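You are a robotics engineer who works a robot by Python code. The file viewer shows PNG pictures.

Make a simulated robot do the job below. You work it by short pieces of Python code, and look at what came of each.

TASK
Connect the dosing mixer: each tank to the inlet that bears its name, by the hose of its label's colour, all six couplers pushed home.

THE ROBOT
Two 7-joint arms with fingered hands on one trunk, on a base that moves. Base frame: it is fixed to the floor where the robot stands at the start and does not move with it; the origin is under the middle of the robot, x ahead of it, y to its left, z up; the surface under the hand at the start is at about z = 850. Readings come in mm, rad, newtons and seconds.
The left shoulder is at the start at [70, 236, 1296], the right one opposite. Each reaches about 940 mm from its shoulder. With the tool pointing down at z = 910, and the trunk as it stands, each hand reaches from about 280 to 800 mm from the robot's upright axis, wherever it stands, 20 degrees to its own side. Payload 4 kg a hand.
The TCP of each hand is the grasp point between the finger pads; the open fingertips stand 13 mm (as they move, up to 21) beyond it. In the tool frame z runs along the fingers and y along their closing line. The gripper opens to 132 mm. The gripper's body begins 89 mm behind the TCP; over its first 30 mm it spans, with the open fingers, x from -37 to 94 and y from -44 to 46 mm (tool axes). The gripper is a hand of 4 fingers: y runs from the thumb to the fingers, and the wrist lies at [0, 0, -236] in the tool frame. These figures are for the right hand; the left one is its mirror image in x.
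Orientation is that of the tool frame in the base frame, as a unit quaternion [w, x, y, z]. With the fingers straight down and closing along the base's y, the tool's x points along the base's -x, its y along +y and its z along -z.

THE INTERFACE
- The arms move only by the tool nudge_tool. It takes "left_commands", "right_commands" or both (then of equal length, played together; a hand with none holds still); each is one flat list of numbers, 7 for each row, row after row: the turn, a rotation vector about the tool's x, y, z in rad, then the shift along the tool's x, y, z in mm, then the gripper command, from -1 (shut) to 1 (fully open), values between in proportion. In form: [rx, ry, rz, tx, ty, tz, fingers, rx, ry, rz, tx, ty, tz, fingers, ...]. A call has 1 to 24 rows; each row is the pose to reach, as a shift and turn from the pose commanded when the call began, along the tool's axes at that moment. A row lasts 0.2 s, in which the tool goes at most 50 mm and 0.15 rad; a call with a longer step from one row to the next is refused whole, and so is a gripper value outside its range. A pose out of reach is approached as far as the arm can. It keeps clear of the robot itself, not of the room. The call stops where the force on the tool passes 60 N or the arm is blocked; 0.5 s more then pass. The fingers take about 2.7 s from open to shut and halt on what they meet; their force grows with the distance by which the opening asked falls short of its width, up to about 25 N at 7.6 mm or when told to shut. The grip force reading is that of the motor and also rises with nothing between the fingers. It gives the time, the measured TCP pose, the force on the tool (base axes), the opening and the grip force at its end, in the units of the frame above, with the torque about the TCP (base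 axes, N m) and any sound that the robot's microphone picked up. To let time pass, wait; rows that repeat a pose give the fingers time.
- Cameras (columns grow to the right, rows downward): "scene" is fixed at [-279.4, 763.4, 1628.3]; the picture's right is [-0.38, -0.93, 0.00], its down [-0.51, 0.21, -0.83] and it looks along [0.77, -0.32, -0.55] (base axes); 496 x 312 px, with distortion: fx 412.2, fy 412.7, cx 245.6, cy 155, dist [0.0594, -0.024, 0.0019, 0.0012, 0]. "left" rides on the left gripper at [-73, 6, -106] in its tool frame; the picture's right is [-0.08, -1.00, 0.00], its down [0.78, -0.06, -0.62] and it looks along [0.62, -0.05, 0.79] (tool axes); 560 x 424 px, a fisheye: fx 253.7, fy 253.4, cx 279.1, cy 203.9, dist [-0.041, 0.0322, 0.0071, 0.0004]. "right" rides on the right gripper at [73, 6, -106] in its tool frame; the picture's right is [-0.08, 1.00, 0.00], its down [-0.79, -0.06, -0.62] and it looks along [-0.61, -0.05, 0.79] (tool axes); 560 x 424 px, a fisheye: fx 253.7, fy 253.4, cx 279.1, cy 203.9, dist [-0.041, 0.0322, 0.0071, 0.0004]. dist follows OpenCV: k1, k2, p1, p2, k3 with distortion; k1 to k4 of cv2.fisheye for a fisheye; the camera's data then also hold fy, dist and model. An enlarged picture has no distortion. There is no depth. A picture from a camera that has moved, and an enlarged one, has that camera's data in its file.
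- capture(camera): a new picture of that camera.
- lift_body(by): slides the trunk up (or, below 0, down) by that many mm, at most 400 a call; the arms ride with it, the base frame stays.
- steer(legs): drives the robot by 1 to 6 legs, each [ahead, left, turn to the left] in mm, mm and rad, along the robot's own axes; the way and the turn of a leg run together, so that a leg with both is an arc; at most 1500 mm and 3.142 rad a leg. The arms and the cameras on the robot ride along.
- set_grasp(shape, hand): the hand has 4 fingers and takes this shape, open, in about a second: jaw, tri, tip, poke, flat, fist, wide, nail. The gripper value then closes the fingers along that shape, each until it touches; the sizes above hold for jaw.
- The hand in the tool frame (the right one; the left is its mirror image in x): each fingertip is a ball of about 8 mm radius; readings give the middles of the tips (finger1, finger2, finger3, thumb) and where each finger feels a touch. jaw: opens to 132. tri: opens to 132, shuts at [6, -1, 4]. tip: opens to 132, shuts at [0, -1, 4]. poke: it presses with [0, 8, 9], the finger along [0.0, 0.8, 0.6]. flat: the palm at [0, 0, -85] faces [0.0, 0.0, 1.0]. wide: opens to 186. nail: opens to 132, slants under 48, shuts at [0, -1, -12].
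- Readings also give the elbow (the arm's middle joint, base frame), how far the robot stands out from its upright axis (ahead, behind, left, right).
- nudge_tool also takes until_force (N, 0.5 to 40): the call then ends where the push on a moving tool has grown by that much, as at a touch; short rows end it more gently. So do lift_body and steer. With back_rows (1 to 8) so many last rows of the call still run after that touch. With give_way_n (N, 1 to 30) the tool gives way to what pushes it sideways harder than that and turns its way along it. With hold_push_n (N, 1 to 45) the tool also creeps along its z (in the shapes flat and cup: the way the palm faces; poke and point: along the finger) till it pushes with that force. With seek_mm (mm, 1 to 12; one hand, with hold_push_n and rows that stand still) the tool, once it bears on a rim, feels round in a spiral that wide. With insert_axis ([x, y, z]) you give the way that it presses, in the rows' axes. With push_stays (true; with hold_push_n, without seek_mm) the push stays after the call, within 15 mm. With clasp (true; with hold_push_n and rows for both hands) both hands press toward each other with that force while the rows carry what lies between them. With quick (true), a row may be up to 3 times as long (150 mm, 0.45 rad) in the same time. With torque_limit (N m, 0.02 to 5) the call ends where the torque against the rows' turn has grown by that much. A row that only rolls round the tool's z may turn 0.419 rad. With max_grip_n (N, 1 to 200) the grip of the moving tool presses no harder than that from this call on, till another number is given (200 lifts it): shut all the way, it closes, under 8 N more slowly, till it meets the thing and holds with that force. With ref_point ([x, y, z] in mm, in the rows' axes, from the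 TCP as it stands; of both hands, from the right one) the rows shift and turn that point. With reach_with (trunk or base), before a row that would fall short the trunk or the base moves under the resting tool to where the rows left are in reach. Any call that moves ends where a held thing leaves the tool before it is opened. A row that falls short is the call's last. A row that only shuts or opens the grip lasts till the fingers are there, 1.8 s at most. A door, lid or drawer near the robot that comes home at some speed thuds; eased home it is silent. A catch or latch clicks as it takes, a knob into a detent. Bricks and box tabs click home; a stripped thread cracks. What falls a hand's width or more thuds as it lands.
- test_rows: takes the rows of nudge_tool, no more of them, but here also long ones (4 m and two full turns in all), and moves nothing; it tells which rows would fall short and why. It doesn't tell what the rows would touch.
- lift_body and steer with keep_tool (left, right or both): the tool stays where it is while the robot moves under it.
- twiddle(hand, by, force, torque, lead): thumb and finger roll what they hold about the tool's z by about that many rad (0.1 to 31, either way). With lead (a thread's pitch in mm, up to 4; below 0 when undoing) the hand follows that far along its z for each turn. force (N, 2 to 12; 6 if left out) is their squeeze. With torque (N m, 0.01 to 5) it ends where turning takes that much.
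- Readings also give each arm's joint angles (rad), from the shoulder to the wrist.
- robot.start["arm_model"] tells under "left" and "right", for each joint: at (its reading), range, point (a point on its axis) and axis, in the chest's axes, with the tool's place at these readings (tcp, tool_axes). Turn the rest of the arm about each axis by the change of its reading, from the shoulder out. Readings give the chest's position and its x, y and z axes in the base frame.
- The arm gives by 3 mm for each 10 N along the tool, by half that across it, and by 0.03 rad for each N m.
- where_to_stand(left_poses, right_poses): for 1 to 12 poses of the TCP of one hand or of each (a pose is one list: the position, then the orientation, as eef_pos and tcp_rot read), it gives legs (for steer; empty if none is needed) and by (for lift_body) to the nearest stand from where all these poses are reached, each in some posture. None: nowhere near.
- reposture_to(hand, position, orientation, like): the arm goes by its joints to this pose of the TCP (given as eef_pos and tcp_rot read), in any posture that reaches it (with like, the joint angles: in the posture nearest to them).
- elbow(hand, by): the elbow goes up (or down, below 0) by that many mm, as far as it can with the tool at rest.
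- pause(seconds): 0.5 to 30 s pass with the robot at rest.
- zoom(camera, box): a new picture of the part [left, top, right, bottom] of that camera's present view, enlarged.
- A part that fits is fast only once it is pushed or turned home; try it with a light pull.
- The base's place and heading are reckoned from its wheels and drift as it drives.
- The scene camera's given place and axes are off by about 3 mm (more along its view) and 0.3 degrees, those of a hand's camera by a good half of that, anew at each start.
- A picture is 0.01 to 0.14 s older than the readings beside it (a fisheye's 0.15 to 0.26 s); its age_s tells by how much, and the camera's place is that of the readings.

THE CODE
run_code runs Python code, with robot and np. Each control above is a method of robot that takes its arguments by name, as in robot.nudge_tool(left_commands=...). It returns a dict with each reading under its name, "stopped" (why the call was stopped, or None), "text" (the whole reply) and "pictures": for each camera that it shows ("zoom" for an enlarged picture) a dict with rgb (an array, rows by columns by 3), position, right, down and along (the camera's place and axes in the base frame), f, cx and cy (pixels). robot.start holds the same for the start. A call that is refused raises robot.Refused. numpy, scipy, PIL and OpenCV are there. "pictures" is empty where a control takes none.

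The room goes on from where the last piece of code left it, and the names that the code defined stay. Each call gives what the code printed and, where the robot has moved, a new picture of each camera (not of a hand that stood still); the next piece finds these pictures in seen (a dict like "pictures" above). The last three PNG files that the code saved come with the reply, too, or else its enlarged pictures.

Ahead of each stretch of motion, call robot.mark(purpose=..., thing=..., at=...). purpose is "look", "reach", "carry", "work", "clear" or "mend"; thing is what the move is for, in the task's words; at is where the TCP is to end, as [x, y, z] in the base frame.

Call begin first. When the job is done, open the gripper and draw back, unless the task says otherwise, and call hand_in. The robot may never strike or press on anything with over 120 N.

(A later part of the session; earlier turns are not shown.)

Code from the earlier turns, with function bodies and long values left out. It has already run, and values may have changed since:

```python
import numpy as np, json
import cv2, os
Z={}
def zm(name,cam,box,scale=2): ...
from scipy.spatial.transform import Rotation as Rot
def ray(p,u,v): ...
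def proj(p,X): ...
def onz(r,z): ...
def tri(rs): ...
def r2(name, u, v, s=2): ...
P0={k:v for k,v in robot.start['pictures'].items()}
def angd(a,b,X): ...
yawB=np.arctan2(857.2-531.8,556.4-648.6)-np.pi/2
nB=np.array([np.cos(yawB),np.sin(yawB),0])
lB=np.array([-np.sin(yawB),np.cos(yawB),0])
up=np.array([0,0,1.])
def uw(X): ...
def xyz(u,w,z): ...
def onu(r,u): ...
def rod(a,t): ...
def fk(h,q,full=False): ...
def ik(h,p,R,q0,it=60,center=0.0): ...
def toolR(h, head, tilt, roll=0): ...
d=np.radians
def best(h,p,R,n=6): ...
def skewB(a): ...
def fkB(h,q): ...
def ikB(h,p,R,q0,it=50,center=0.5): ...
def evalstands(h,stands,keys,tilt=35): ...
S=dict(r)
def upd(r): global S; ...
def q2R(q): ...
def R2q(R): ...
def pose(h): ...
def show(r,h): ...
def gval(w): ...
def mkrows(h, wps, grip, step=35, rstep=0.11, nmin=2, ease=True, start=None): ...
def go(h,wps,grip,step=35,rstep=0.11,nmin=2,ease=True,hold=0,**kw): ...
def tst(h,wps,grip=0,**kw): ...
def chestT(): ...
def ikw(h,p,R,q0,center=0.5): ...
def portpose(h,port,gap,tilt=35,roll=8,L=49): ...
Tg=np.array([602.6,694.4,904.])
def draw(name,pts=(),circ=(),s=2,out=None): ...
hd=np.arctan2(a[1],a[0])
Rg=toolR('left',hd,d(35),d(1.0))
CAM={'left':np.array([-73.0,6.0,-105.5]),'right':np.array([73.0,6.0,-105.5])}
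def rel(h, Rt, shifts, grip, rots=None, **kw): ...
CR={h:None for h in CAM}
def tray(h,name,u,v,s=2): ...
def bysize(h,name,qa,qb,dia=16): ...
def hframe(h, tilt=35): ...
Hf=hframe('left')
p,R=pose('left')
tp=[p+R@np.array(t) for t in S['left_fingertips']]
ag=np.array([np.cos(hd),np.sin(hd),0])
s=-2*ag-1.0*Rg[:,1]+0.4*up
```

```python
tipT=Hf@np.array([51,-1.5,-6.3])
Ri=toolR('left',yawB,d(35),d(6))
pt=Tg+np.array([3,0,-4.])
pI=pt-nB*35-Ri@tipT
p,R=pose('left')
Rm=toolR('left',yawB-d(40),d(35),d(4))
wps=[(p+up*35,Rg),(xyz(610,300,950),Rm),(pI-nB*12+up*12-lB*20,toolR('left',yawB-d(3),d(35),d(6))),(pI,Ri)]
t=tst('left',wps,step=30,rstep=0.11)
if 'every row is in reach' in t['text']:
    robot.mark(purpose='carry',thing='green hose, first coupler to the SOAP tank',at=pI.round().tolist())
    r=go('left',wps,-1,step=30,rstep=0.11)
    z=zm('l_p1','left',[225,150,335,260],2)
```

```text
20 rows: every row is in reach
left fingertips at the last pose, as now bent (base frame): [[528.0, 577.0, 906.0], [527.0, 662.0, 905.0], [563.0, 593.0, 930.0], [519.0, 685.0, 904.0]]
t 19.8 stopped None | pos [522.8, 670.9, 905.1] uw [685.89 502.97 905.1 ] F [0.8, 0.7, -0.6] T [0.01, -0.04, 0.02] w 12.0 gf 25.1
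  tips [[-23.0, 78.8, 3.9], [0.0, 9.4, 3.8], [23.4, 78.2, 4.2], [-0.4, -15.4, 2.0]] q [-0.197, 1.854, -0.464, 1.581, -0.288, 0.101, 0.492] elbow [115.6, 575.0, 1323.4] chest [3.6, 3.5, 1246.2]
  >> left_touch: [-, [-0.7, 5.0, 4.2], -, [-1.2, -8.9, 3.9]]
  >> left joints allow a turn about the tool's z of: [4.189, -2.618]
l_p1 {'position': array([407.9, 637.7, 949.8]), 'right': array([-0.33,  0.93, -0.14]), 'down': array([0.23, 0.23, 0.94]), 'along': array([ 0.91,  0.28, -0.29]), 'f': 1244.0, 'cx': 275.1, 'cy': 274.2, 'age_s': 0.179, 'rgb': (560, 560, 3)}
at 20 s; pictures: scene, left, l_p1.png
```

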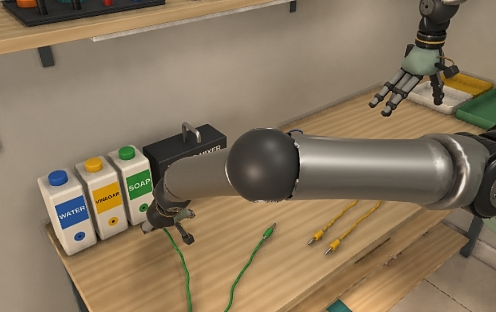

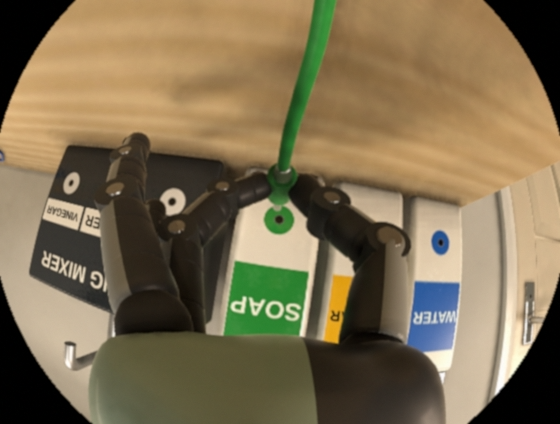

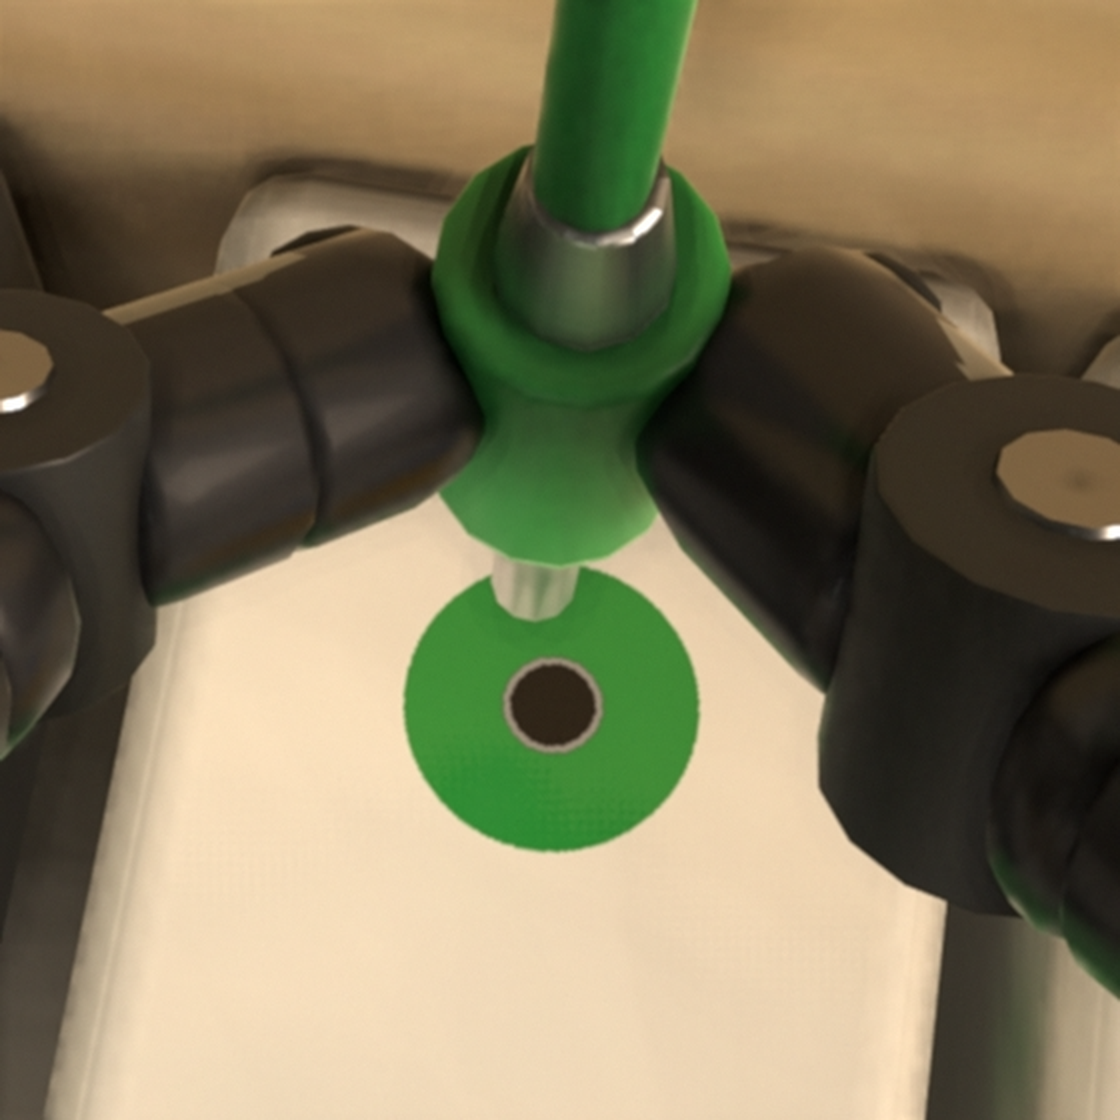

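```python
def finddot(name,u0,v0,rad=25,s=2,thr=None):
    # centre of the dark hole near (u0,v0) given in the upscaled picture
    g=Z[name]['rgb'].astype(float).max(2);u0=int(u0/s);v0=int(v0/s)
    sub=g[max(0,v0-rad):v0+rad,max(0,u0-rad):u0+rad];lo=np.percentile(sub,2);hi=np.percentile(sub,90)
    m=(sub<(thr or (lo+0.4*(hi-lo)))).astype(np.uint8);n,lab,st,ce=cv2.connectedComponentsWithStats(m)
    c0=np.array([u0-max(0,u0-rad),v0-max(0,v0-rad)])
    i=min([i for i in range(1,n) if st[i,4]>8],key=lambda i:np.linalg.norm(ce[i]-c0))
    return (ce[i]+[max(0,u0-rad),max(0,v0-rad)]+.5)*s-.5,st[i,4]
zm('l_pb','left',[415,215,465,270],2);zm('l_ps','left',[150,178,196,224],2);zm('l_pv','left',[55,163,90,203],2)
```

```text
l_pb {'position': array([407.9, 637.7, 949.8]), 'right': array([-0.33,  0.93, -0.14]), 'down': array([0.23, 0.23, 0.94]), 'along': array([ 0.91,  0.28, -0.29]), 'f': 1630.6, 'cx': -980.0, 'cy': -34.4, 'age_s': 0.179, 'rgb': (560, 560, 3)}
l_ps {'position': array([407.9, 637.7, 949.8]), 'right': array([-0.33,  0.93, -0.14]), 'down': array([0.23, 0.23, 0.94]), 'along': array([ 0.91,  0.28, -0.29]), 'f': 2089.0, 'cx': 1227.6, 'cy': 306.8, 'age_s': 0.179, 'rgb': (560, 560, 3)}
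l_pv {'position': array([407.9, 637.7, 949.8]), 'right': array([-0.33,  0.93, -0.14]), 'down': array([0.23, 0.23, 0.94]), 'along': array([ 0.91,  0.28, -0.29]), 'f': 1785.8, 'cx': 2237.1, 'cy': 488.4, 'age_s': 0.179, 'rgb': (560, 560, 3)}
at 20 s; pictures: l_pb.png, l_ps.png, l_pv.png
```

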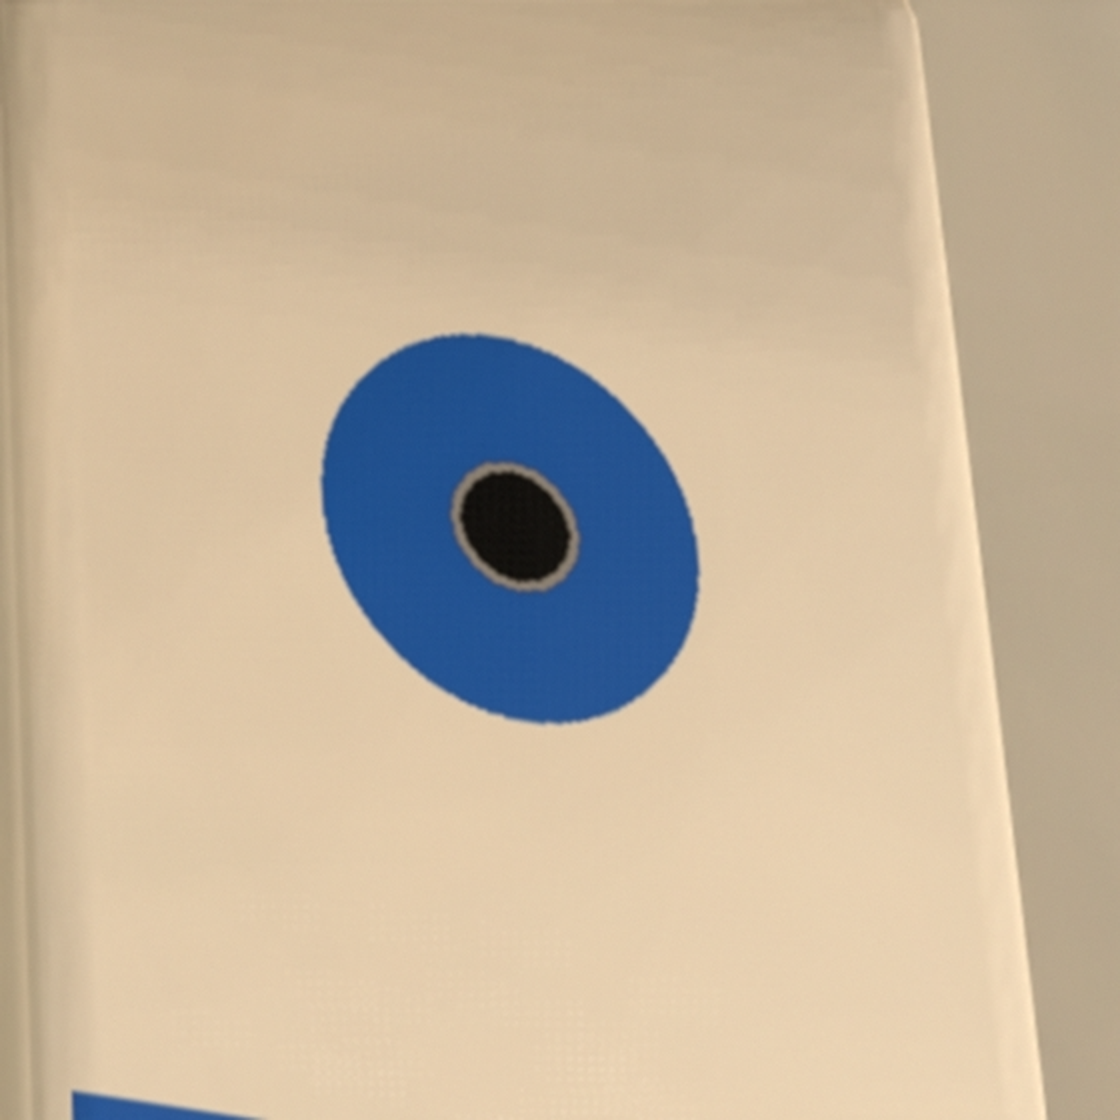

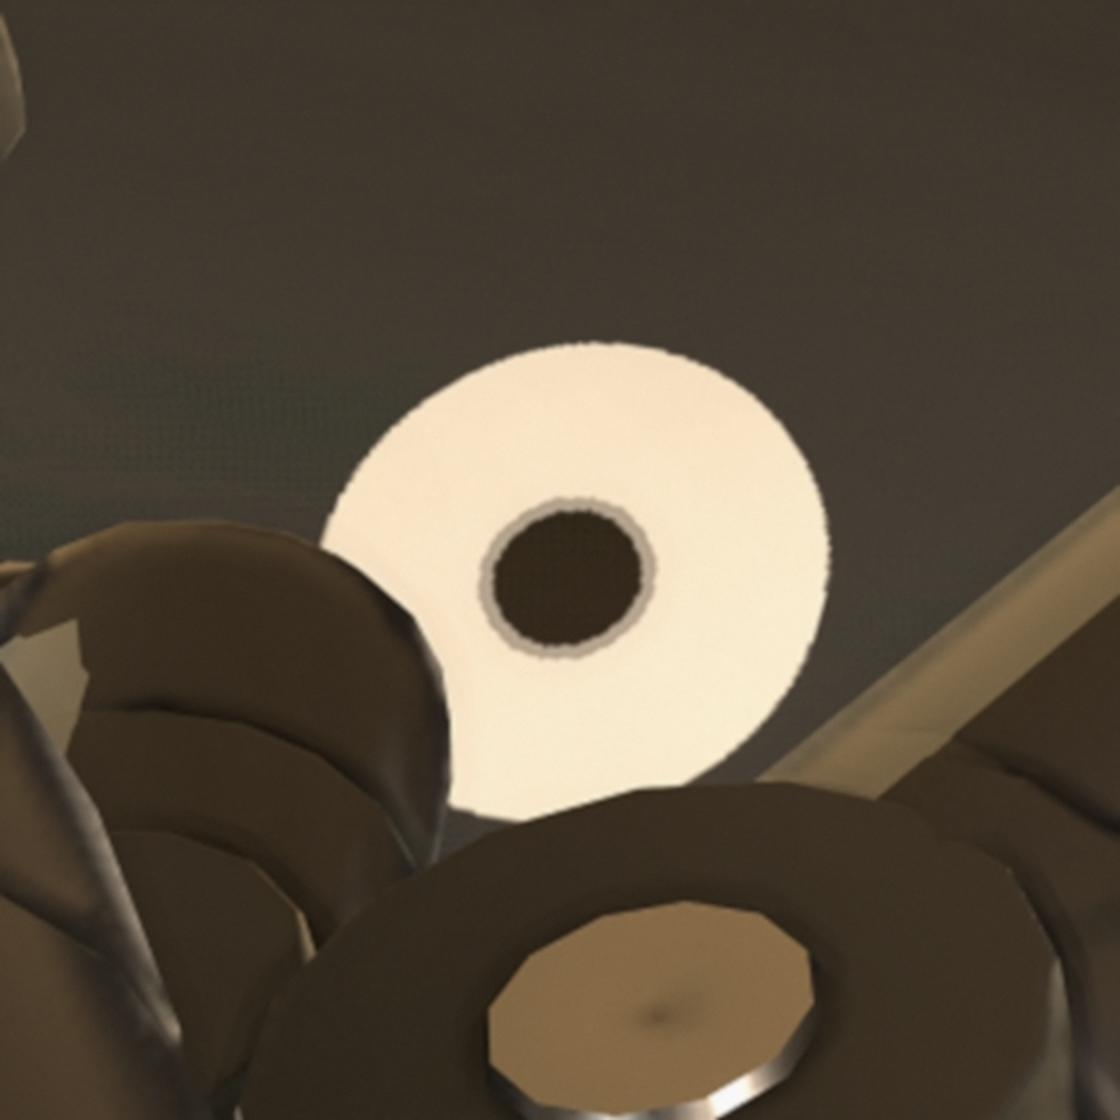

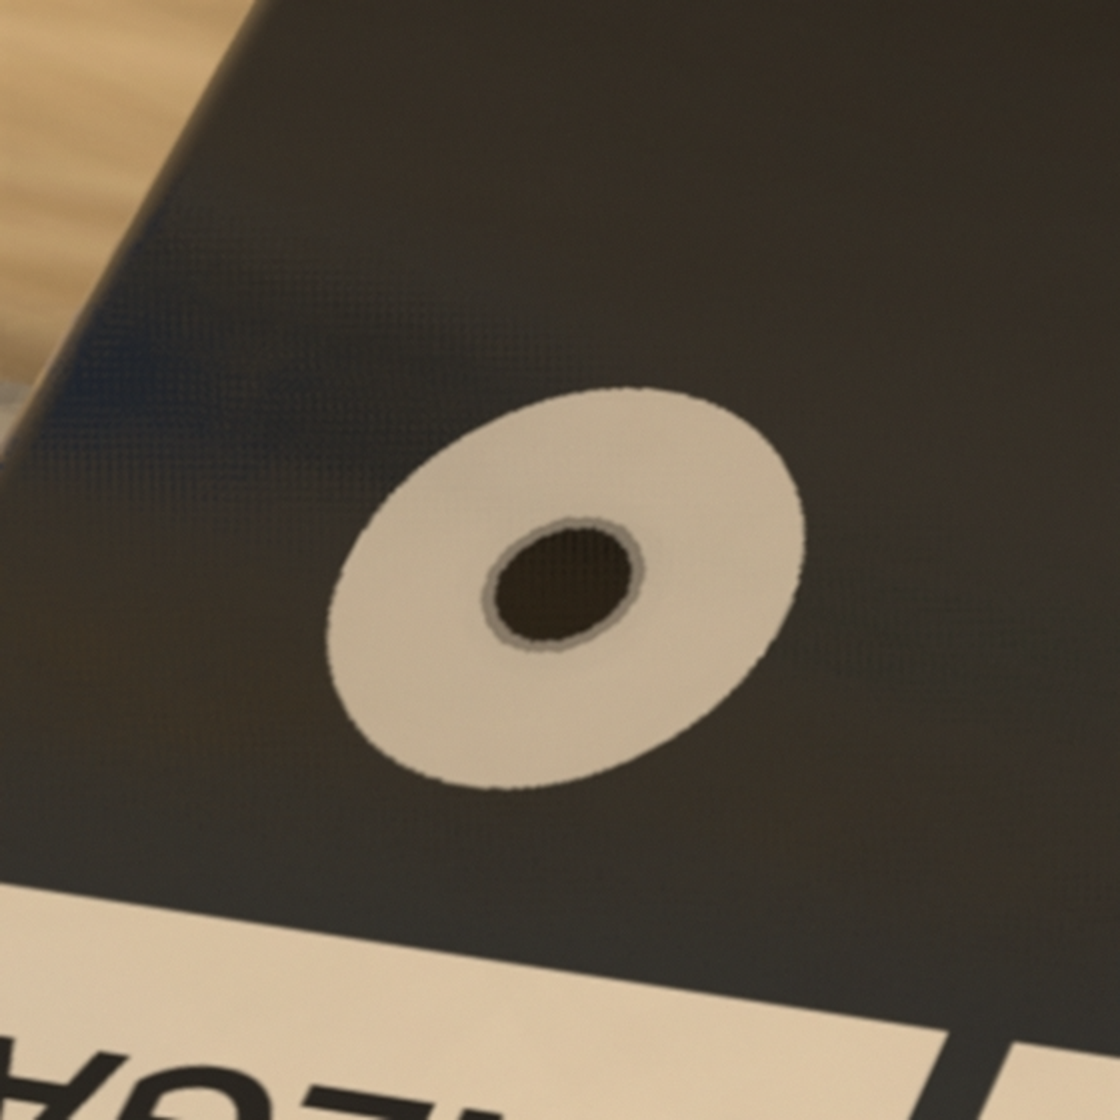

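```python
obs={'Tb':('l_pb',515,526),'Tg':('l_p1',552,705),'Ms':('l_ps',567,578),'Mv':('l_pv',563,585)}
sobs={'Tb':('s_tanks',180,405),'Tg':('s_tanks',803,127),'Ms':('s_mixer',315,395),'Mv':('s_mixer',804,176)}
for k in obs:
    X,e=tri([r2(*obs[k]),r2(*sobs[k])]);print(k,uw(X),e,[uw(onu(r2(*obs[k]),u)) for u in (770,775)])
for k,q in {**sobs,'Ty':('s_tanks',504,261),'Mw':('s_mixer',567,282)}.items(): print(k,uw(onz(r2(*q),904)),uw(onz(r2(*q),900)))
print('disc',[np.linalg.norm(onu(r2('l_p1',404,705),u)-onu(r2('l_p1',699,705),u)) for u in (770,775)])
# pin in hand
for q,al in [((582,265),-5.3),((548,448),22.5),((535,578),48)]:
    o,dd=tray('left','l_p1',*q);o=Hf.T@o;dd=Hf.T@dd;print(o+dd*(al-o[0])/dd[0])
print(Hf.T@bysize('left','l_p1',(433,262),(731,272),15),Hf.T@bysize('left','l_p1',(492,570),(578,575),6))
p,R=pose('left');print(uw(R@Hf[:,0]*100),uw(p))
```

```text
Tb [772.51 673.17 901.17] [1.4, 1.4] [array([770.  , 672.3 , 900.63]), array([775.  , 676.47, 899.42])]
Tg [771.21 506.2  902.26] [3.3, 3.3] [array([770.  , 508.95, 900.65]), array([775.  , 509.12, 899.45])]
Ms [779.24 405.09 898.37] [4.5, 4.5] [array([770.  , 413.97, 900.65]), array([775.  , 411.8 , 899.45])]
Mv [787.61 258.08 894.39] [3.7, 3.7] [array([770.  , 282.11, 900.71]), array([775.  , 276.71, 899.5 ])]
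Tb [771.12 672.91 904.  ] [775.71 672.15 900.  ]
Tg [771.78 503.4  904.  ] [776.37 501.7  900.  ]
Ms [771.48 403.92 904.  ] [776.08 401.68 900.  ]
Mv [772.26 264.3  904.  ] [776.86 261.28 900.  ]
Ty [771.24 588.35 904.  ] [775.83 587.12 900.  ]
Mw [771.92 334.06 904.  ] [776.52 331.43 900.  ]
disc [np.float64(24.866922668833077), np.float64(25.477288452092083)]
[-5.3  -0.51 -5.49]
[22.5  -0.54 -5.41]
[48.   -1.25 -4.58]
[-4.71 -0.55 -5.64] [45.82 -1.13 -4.34]
[100.     0.39   0.17] [685.89 502.97 905.1 ]
at 20 s; pictures: none, as the robot has not moved
```

```python
def port_tool(h,name,c,ql,qr,Rt,dia=26):
    # port centre in tool axes from the disc's width; face normal nB
    n=Rt.T@nB;o,dc=tray(h,name,*c);_,d1=tray(h,name,*ql);_,d2=tray(h,name,*qr)
    k=dia/np.linalg.norm(d1/(d1@n)-d2/(d2@n));return o+dc*k/(dc@n)
def tip_tool(h,name,c,al=48):
    Hf=hframe(h);o,dd=tray(h,name,*c);oo=Hf.T@o;d_=Hf.T@dd;return o+dd*(al-oo[0])/d_[0]
PT=port_tool('left','l_p1',(552,705),(404,705),(699,705),Ri);TT=tip_tool('left','l_p1',(535,578))
print(uw(Ri@(PT-TT)))
Rn=toolR('left',yawB+d(0.0),d(34),d(6))
sh=Ri@PT-nB*10.5-Rn@TT;print(uw(sh))
rv=Rot.from_matrix(Rn@Ri.T).as_rotvec()
f=[0.15,0.45,0.75,0.93,1,1]
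r=rel('left',Ri,[sh*x for x in f],-1,rots=[rv*x for x in f],max_grip_n=15);Ri=Rn
z=zm('l_p2','left',[235,160,325,250],2)
```

```text
[44.7   3.8  -1.94]
[34.29  3.89 -1.11]
t 22.0 stopped None | pos [554.0, 683.9, 904.8] uw [719.46 506.97 904.8 ] F [-0.1, -1.1, -0.2] T [0.02, -0.03, -0.02] w 11.2 gf 14.7
  tips [[-23.0, 78.8, 3.9], [-0.1, 10.0, 4.9], [23.4, 78.2, 4.2], [0.1, -15.0, 3.6]] q [-0.506, 1.803, -0.072, 1.435, -0.398, 0.154, 0.442] elbow [135.1, 574.2, 1298.7] chest [3.7, 3.6, 1246.2]
  >> left_touch: [-, [-1.1, 4.2, 6.9], -, [-1.1, -8.8, 4.8]]
  >> left joints allow a turn about the tool's z of: [4.363, -2.793]
l_p2 {'position': array([438.5, 650. , 951.3]), 'right': array([-0.33,  0.93, -0.15]), 'down': array([0.24, 0.24, 0.94]), 'along': array([ 0.91,  0.28, -0.31]), 'f': 1537.8, 'cx': 274.0, 'cy': 272.8, 'age_s': 0.173, 'rgb': (560, 560, 3)}
at 22 s; pictures: scene, left, l_p2.png
```

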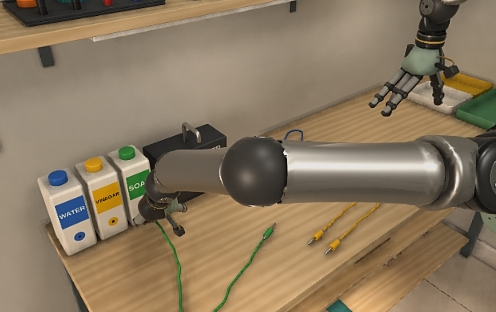

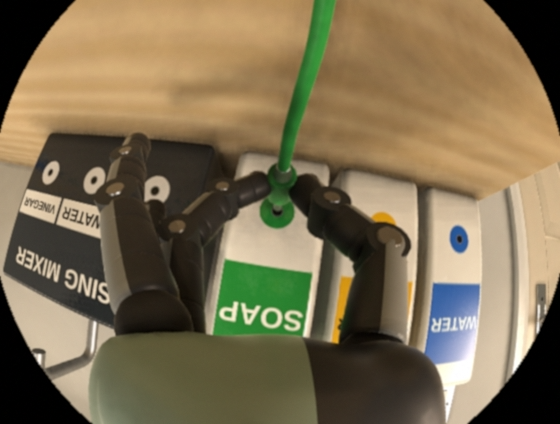

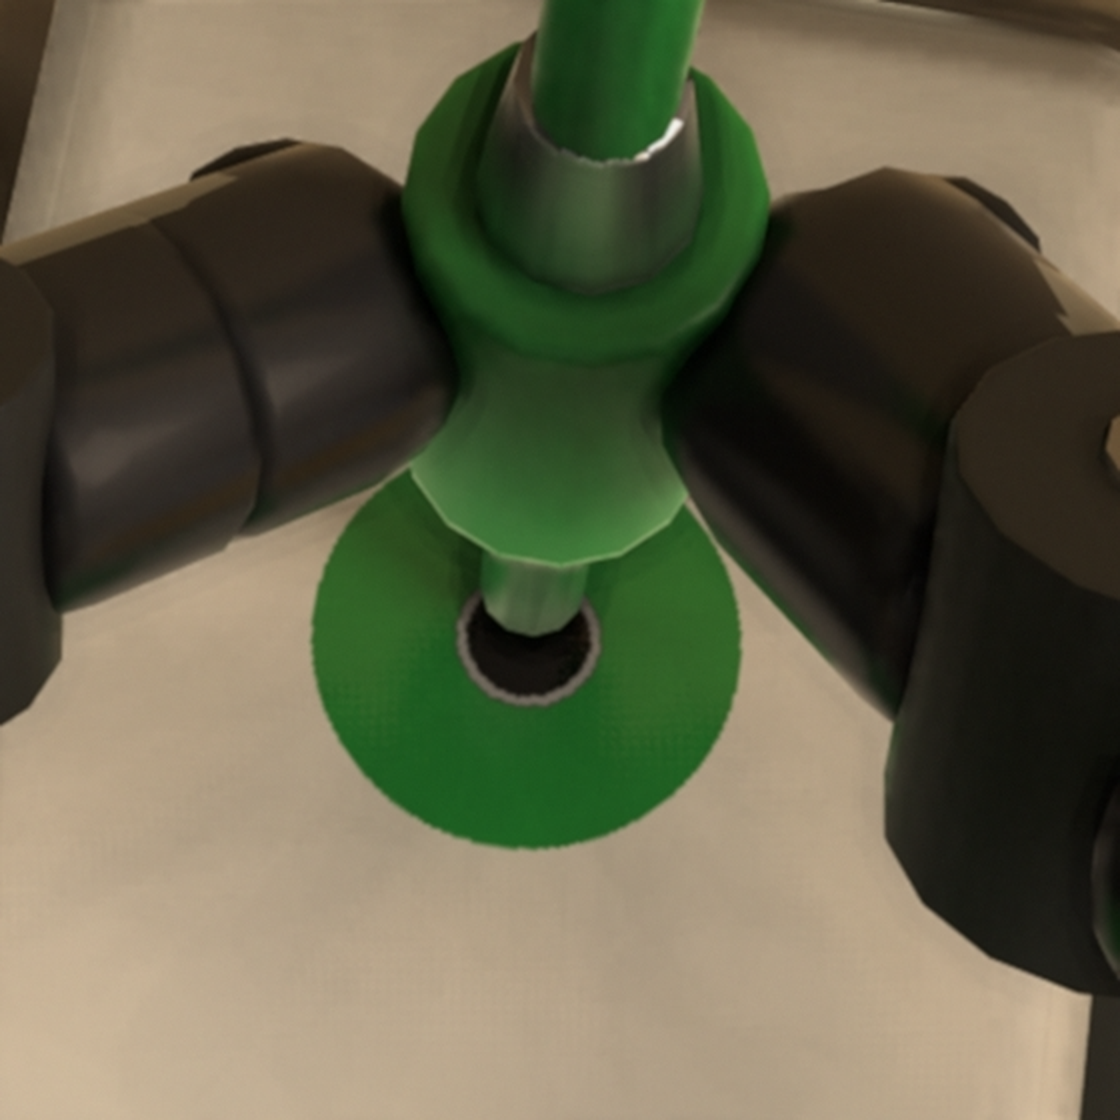

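```python
PT=port_tool('left','l_p2',(529,638),(311,635),(742,641),Ri);TT=tip_tool('left','l_p2',(533,585))
e=uw(Ri@(PT-TT));print(e)
robot.mark(purpose='work',thing='green hose, first coupler into the SOAP tank',at=(pose('left')[0]+nB*36).round().tolist())
lat=xyz(0,e[1],e[2])
r=rel('left',Ri,[lat+nB*s for s in (2,5,7.5,9.5,11.5,13.5,16,19,22,25)],gval(7),until_force=6,max_grip_n=200)
z=zm('l_p3','left',[235,160,325,250],2)
```

```text
[10.35  0.39  0.1 ]
t 24.2 stopped stopped in row 9 (left hand): the force on the tool changed by as much as was asked; the commanded pose now lies on the row's line, as far along as the tool got | pos [566.5, 687.8, 905.9] uw [732.55 507.31 905.9 ] F [-2.2, -0.5, 1.6] T [0.02, 0.04, 0.01] w 11.7 gf 14.8
  tips [[-23.0, 78.8, 3.9], [-0.1, 10.0, 4.9], [23.4, 78.2, 4.2], [-0.2, -15.4, 2.1]] q [-0.658, 1.845, 0.035, 1.377, -0.361, 0.194, 0.482] elbow [151.0, 568.6, 1303.4] chest [3.2, 3.2, 1246.2]
  >> left_touch: [-, [-1.1, 4.4, 6.3], -, [-1.0, -8.5, 5.0]]
  >> left joints allow a turn about the tool's z of: [4.363, -2.618]
  >> stopped in row 9 (left hand): the force on the tool changed by as much as was asked; the commanded pose now lies on the row's line, as far along as the tool got
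l_p3 {'position': array([451.7, 654.7, 952.5]), 'right': array([-0.33,  0.93, -0.15]), 'down': array([0.25, 0.24, 0.94]), 'along': array([ 0.91,  0.28, -0.31]), 'f': 1537.8, 'cx': 274.0, 'cy': 272.8, 'age_s': 0.187, 'rgb': (560, 560, 3)}
at 24 s; pictures: scene, left, l_p3.png
```

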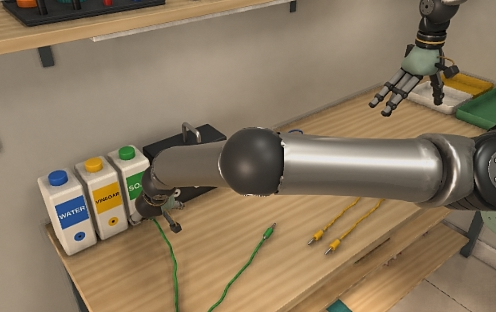

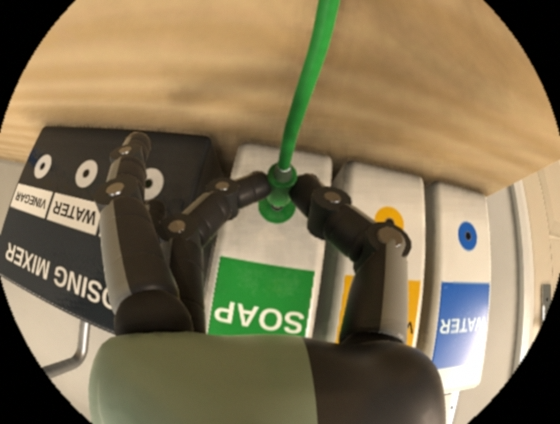

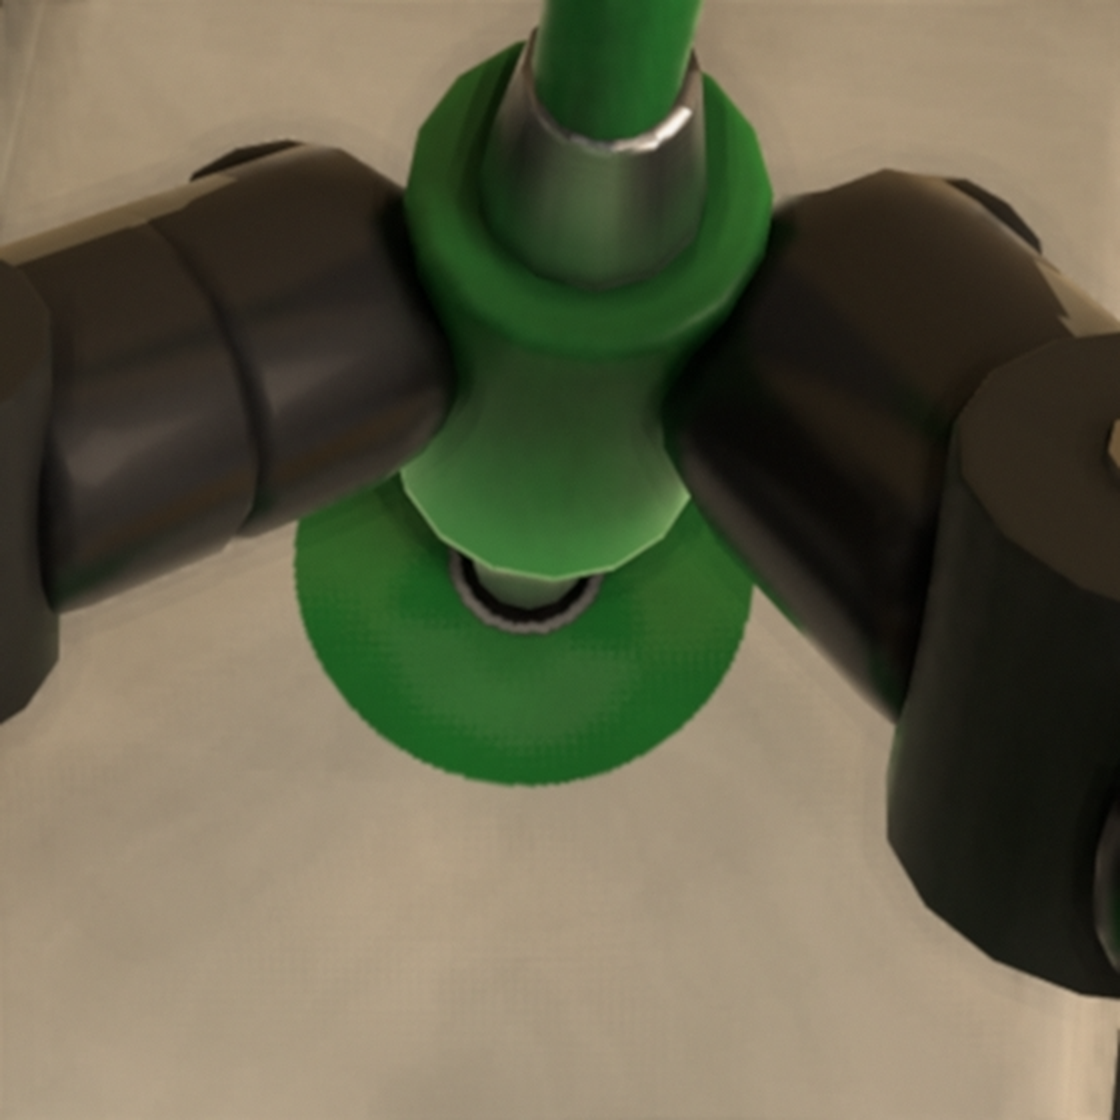

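```python
r=rel('left',Ri,[up*0.7+nB*s for s in (0.5,2,4,6,8,10,12)],-1,until_force=14)
z=zm('l_p3','left',[235,160,325,250],2)
```

```text
t 26.1 stopped None | pos [573.4, 691.0, 907.0] uw [740.06 508.51 907.  ] F [-8.8, -4.1, 3.9] T [-0.03, 0.0, -0.04] w 11.1 gf 25.3
  tips [[-23.4, 77.4, 4.0], [-0.1, 10.0, 4.9], [23.4, 77.3, 3.3], [-0.2, -15.4, 2.1]] q [-0.737, 1.876, 0.084, 1.339, -0.34, 0.222, 0.51] elbow [164.4, 563.4, 1307.1] chest [1.3, 1.2, 1245.5]
  >> left_touch: [-, [-1.2, 6.0, 5.3], -, [0.0, -9.1, 4.1]]
  >> left joints allow a turn about the tool's z of: [4.363, -2.618]
l_p3 {'position': array([459.3, 657.2, 954. ]), 'right': array([-0.33,  0.93, -0.15]), 'down': array([0.25, 0.24, 0.94]), 'along': array([ 0.91,  0.28, -0.32]), 'f': 1537.8, 'cx': 274.0, 'cy': 272.8, 'age_s': 0.182, 'rgb': (560, 560, 3)}
at 26 s; pictures: scene, left, l_p3.png
```

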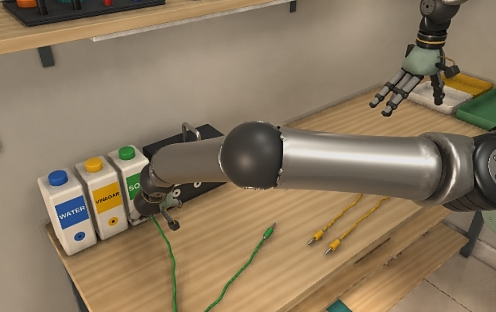

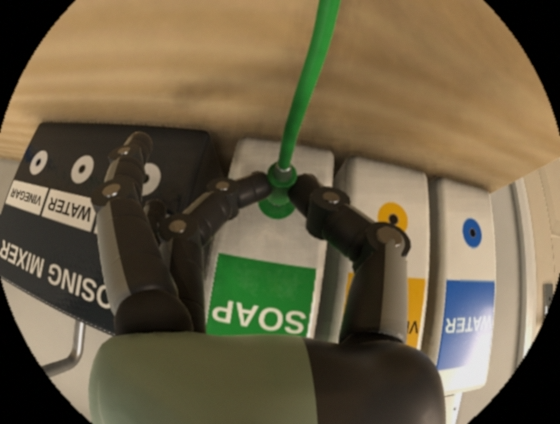

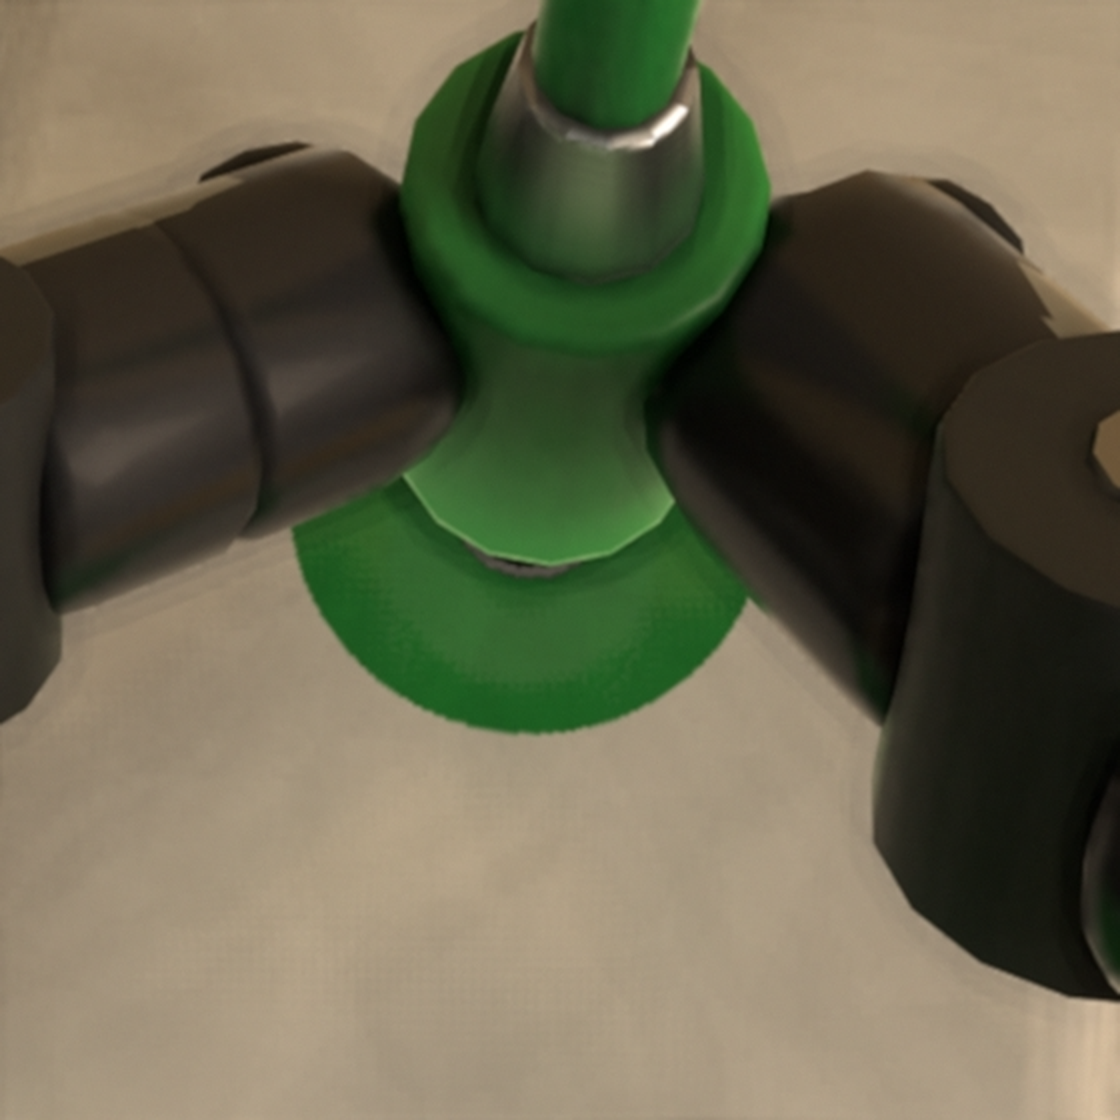

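```python
Rn=toolR('left',yawB-d(7),d(37),d(6));rv=Rot.from_matrix(Rn@Ri.T).as_rotvec()
pin=np.array([0,-2.5,4.5]);b=-nB*4.5+up*0.3;b2=b+Ri@pin-Rn@pin-up*0.6
o=np.zeros(3)
r=rel('left',Ri,[b*0.6,b,b,(b+b2)/2,b2,b2],[-1,-1,gval(18),gval(18),gval(18),gval(4)],rots=[o,o,o,rv/2,rv,rv]);Ri=Rn
z=zm('l_p3','left',[235,160,325,250],2)
```

```text
t 29.4 stopped None | pos [573.9, 690.9, 907.2] uw [740.51 508.28 907.2 ] F [1.4, 1.1, 0.2] T [0.0, -0.02, 0.02] w 13.1 gf 20.6
  tips [[-23.0, 92.4, -3.2], [-0.4, 11.2, 3.8], [23.1, 91.9, -2.8], [0.0, -14.8, 2.9]] q [-0.693, 1.826, 0.042, 1.328, -0.265, 0.278, 0.374] elbow [152.5, 571.9, 1295.1] chest [3.9, 3.1, 1246.4]
  >> left_touch: [-, [-1.1, 6.7, 4.9], -, [-0.8, -9.2, 4.3]]
  >> left joints allow a turn about the tool's z of: [4.189, -2.793]
l_p3 {'position': array([452.4, 670.8, 946.3]), 'right': array([-0.22,  0.96, -0.15]), 'down': array([0.22, 0.2 , 0.95]), 'along': array([ 0.95,  0.17, -0.26]), 'f': 1537.8, 'cx': 274.0, 'cy': 272.8, 'age_s': 0.173, 'rgb': (560, 560, 3)}
at 29 s; pictures: scene, left, l_p3.png
```

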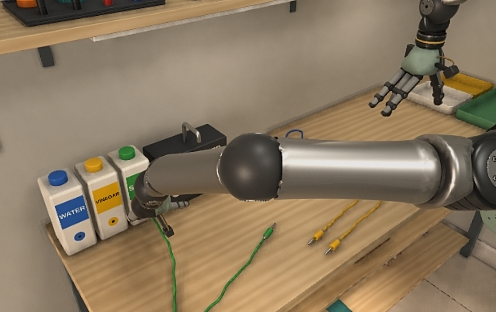

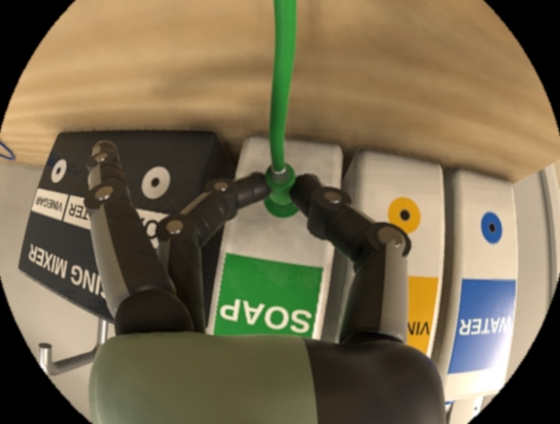

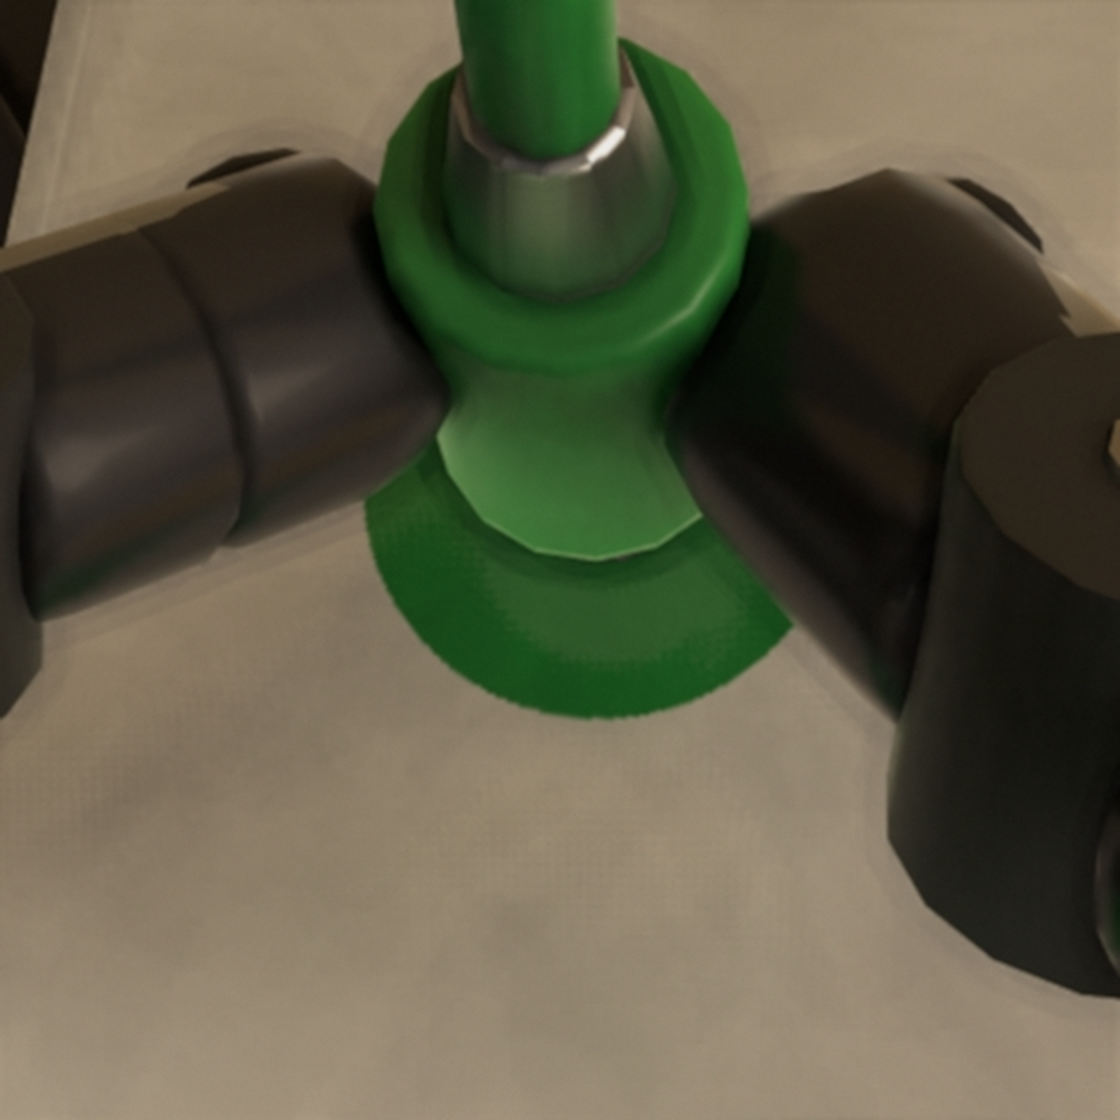

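```python
r=rel('left',Ri,[up*min(1.0,s*0.2)+nB*s for s in (2,5,8,11,14,17,19,21,23,25,27)],gval(4),until_force=22)
z=zm('l_p3','left',[235,160,325,250],2)
z=zm('r_p','right',[470,150,550,230],2)
```

```text
t 32.3 stopped stopped in row 11 (left hand): the force on the tool changed by as much as was asked; the commanded pose now lies on the row's line, as far along as the tool got | pos [586.2, 696.0, 905.9] uw [753.73 509.83 905.9 ] F [-6.9, -1.3, 5.8] T [-0.01, 0.01, 0.03] w 13.2 gf 24.9
  tips [[-22.8, 76.9, 2.7], [-0.4, 11.2, 3.8], [23.0, 76.2, 4.2], [-0.2, -14.1, 2.4]] q [-0.85, 1.887, 0.131, 1.246, -0.222, 0.337, 0.44] elbow [173.8, 564.2, 1297.1] chest [1.7, 1.6, 1246.3]
  >> left_touch: [-, [-0.8, 7.2, 4.3], -, [-0.7, -7.9, 4.6]]
  >> left joints allow a turn about the tool's z of: [4.189, -2.793]
  >> heard: snap
  >> stopped in row 11 (left hand): the force on the tool changed by as much as was asked; the commanded pose now lies on the row's line, as far along as the tool got
l_p3 {'position': array([466.9, 675.1, 947.8]), 'right': array([-0.22,  0.96, -0.16]), 'down': array([0.24, 0.21, 0.95]), 'along': array([ 0.95,  0.17, -0.28]), 'f': 1537.8, 'cx': 274.0, 'cy': 272.8, 'age_s': 0.159, 'rgb': (560, 560, 3)}
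r_p {'position': array([ 334.3,   51.8, 1276.1]), 'right': array([ 0.08,  1.  , -0.  ]), 'down': array([ 0.78, -0.06,  0.62]), 'along': array([ 0.61, -0.05, -0.79]), 'f': 635.2, 'cx': -606.1, 'cy': 340.7, 'age_s': 0.191, 'rgb': (560, 560, 3)}
at 32 s; pictures: scene, left, l_p3.png, r_p.png
```

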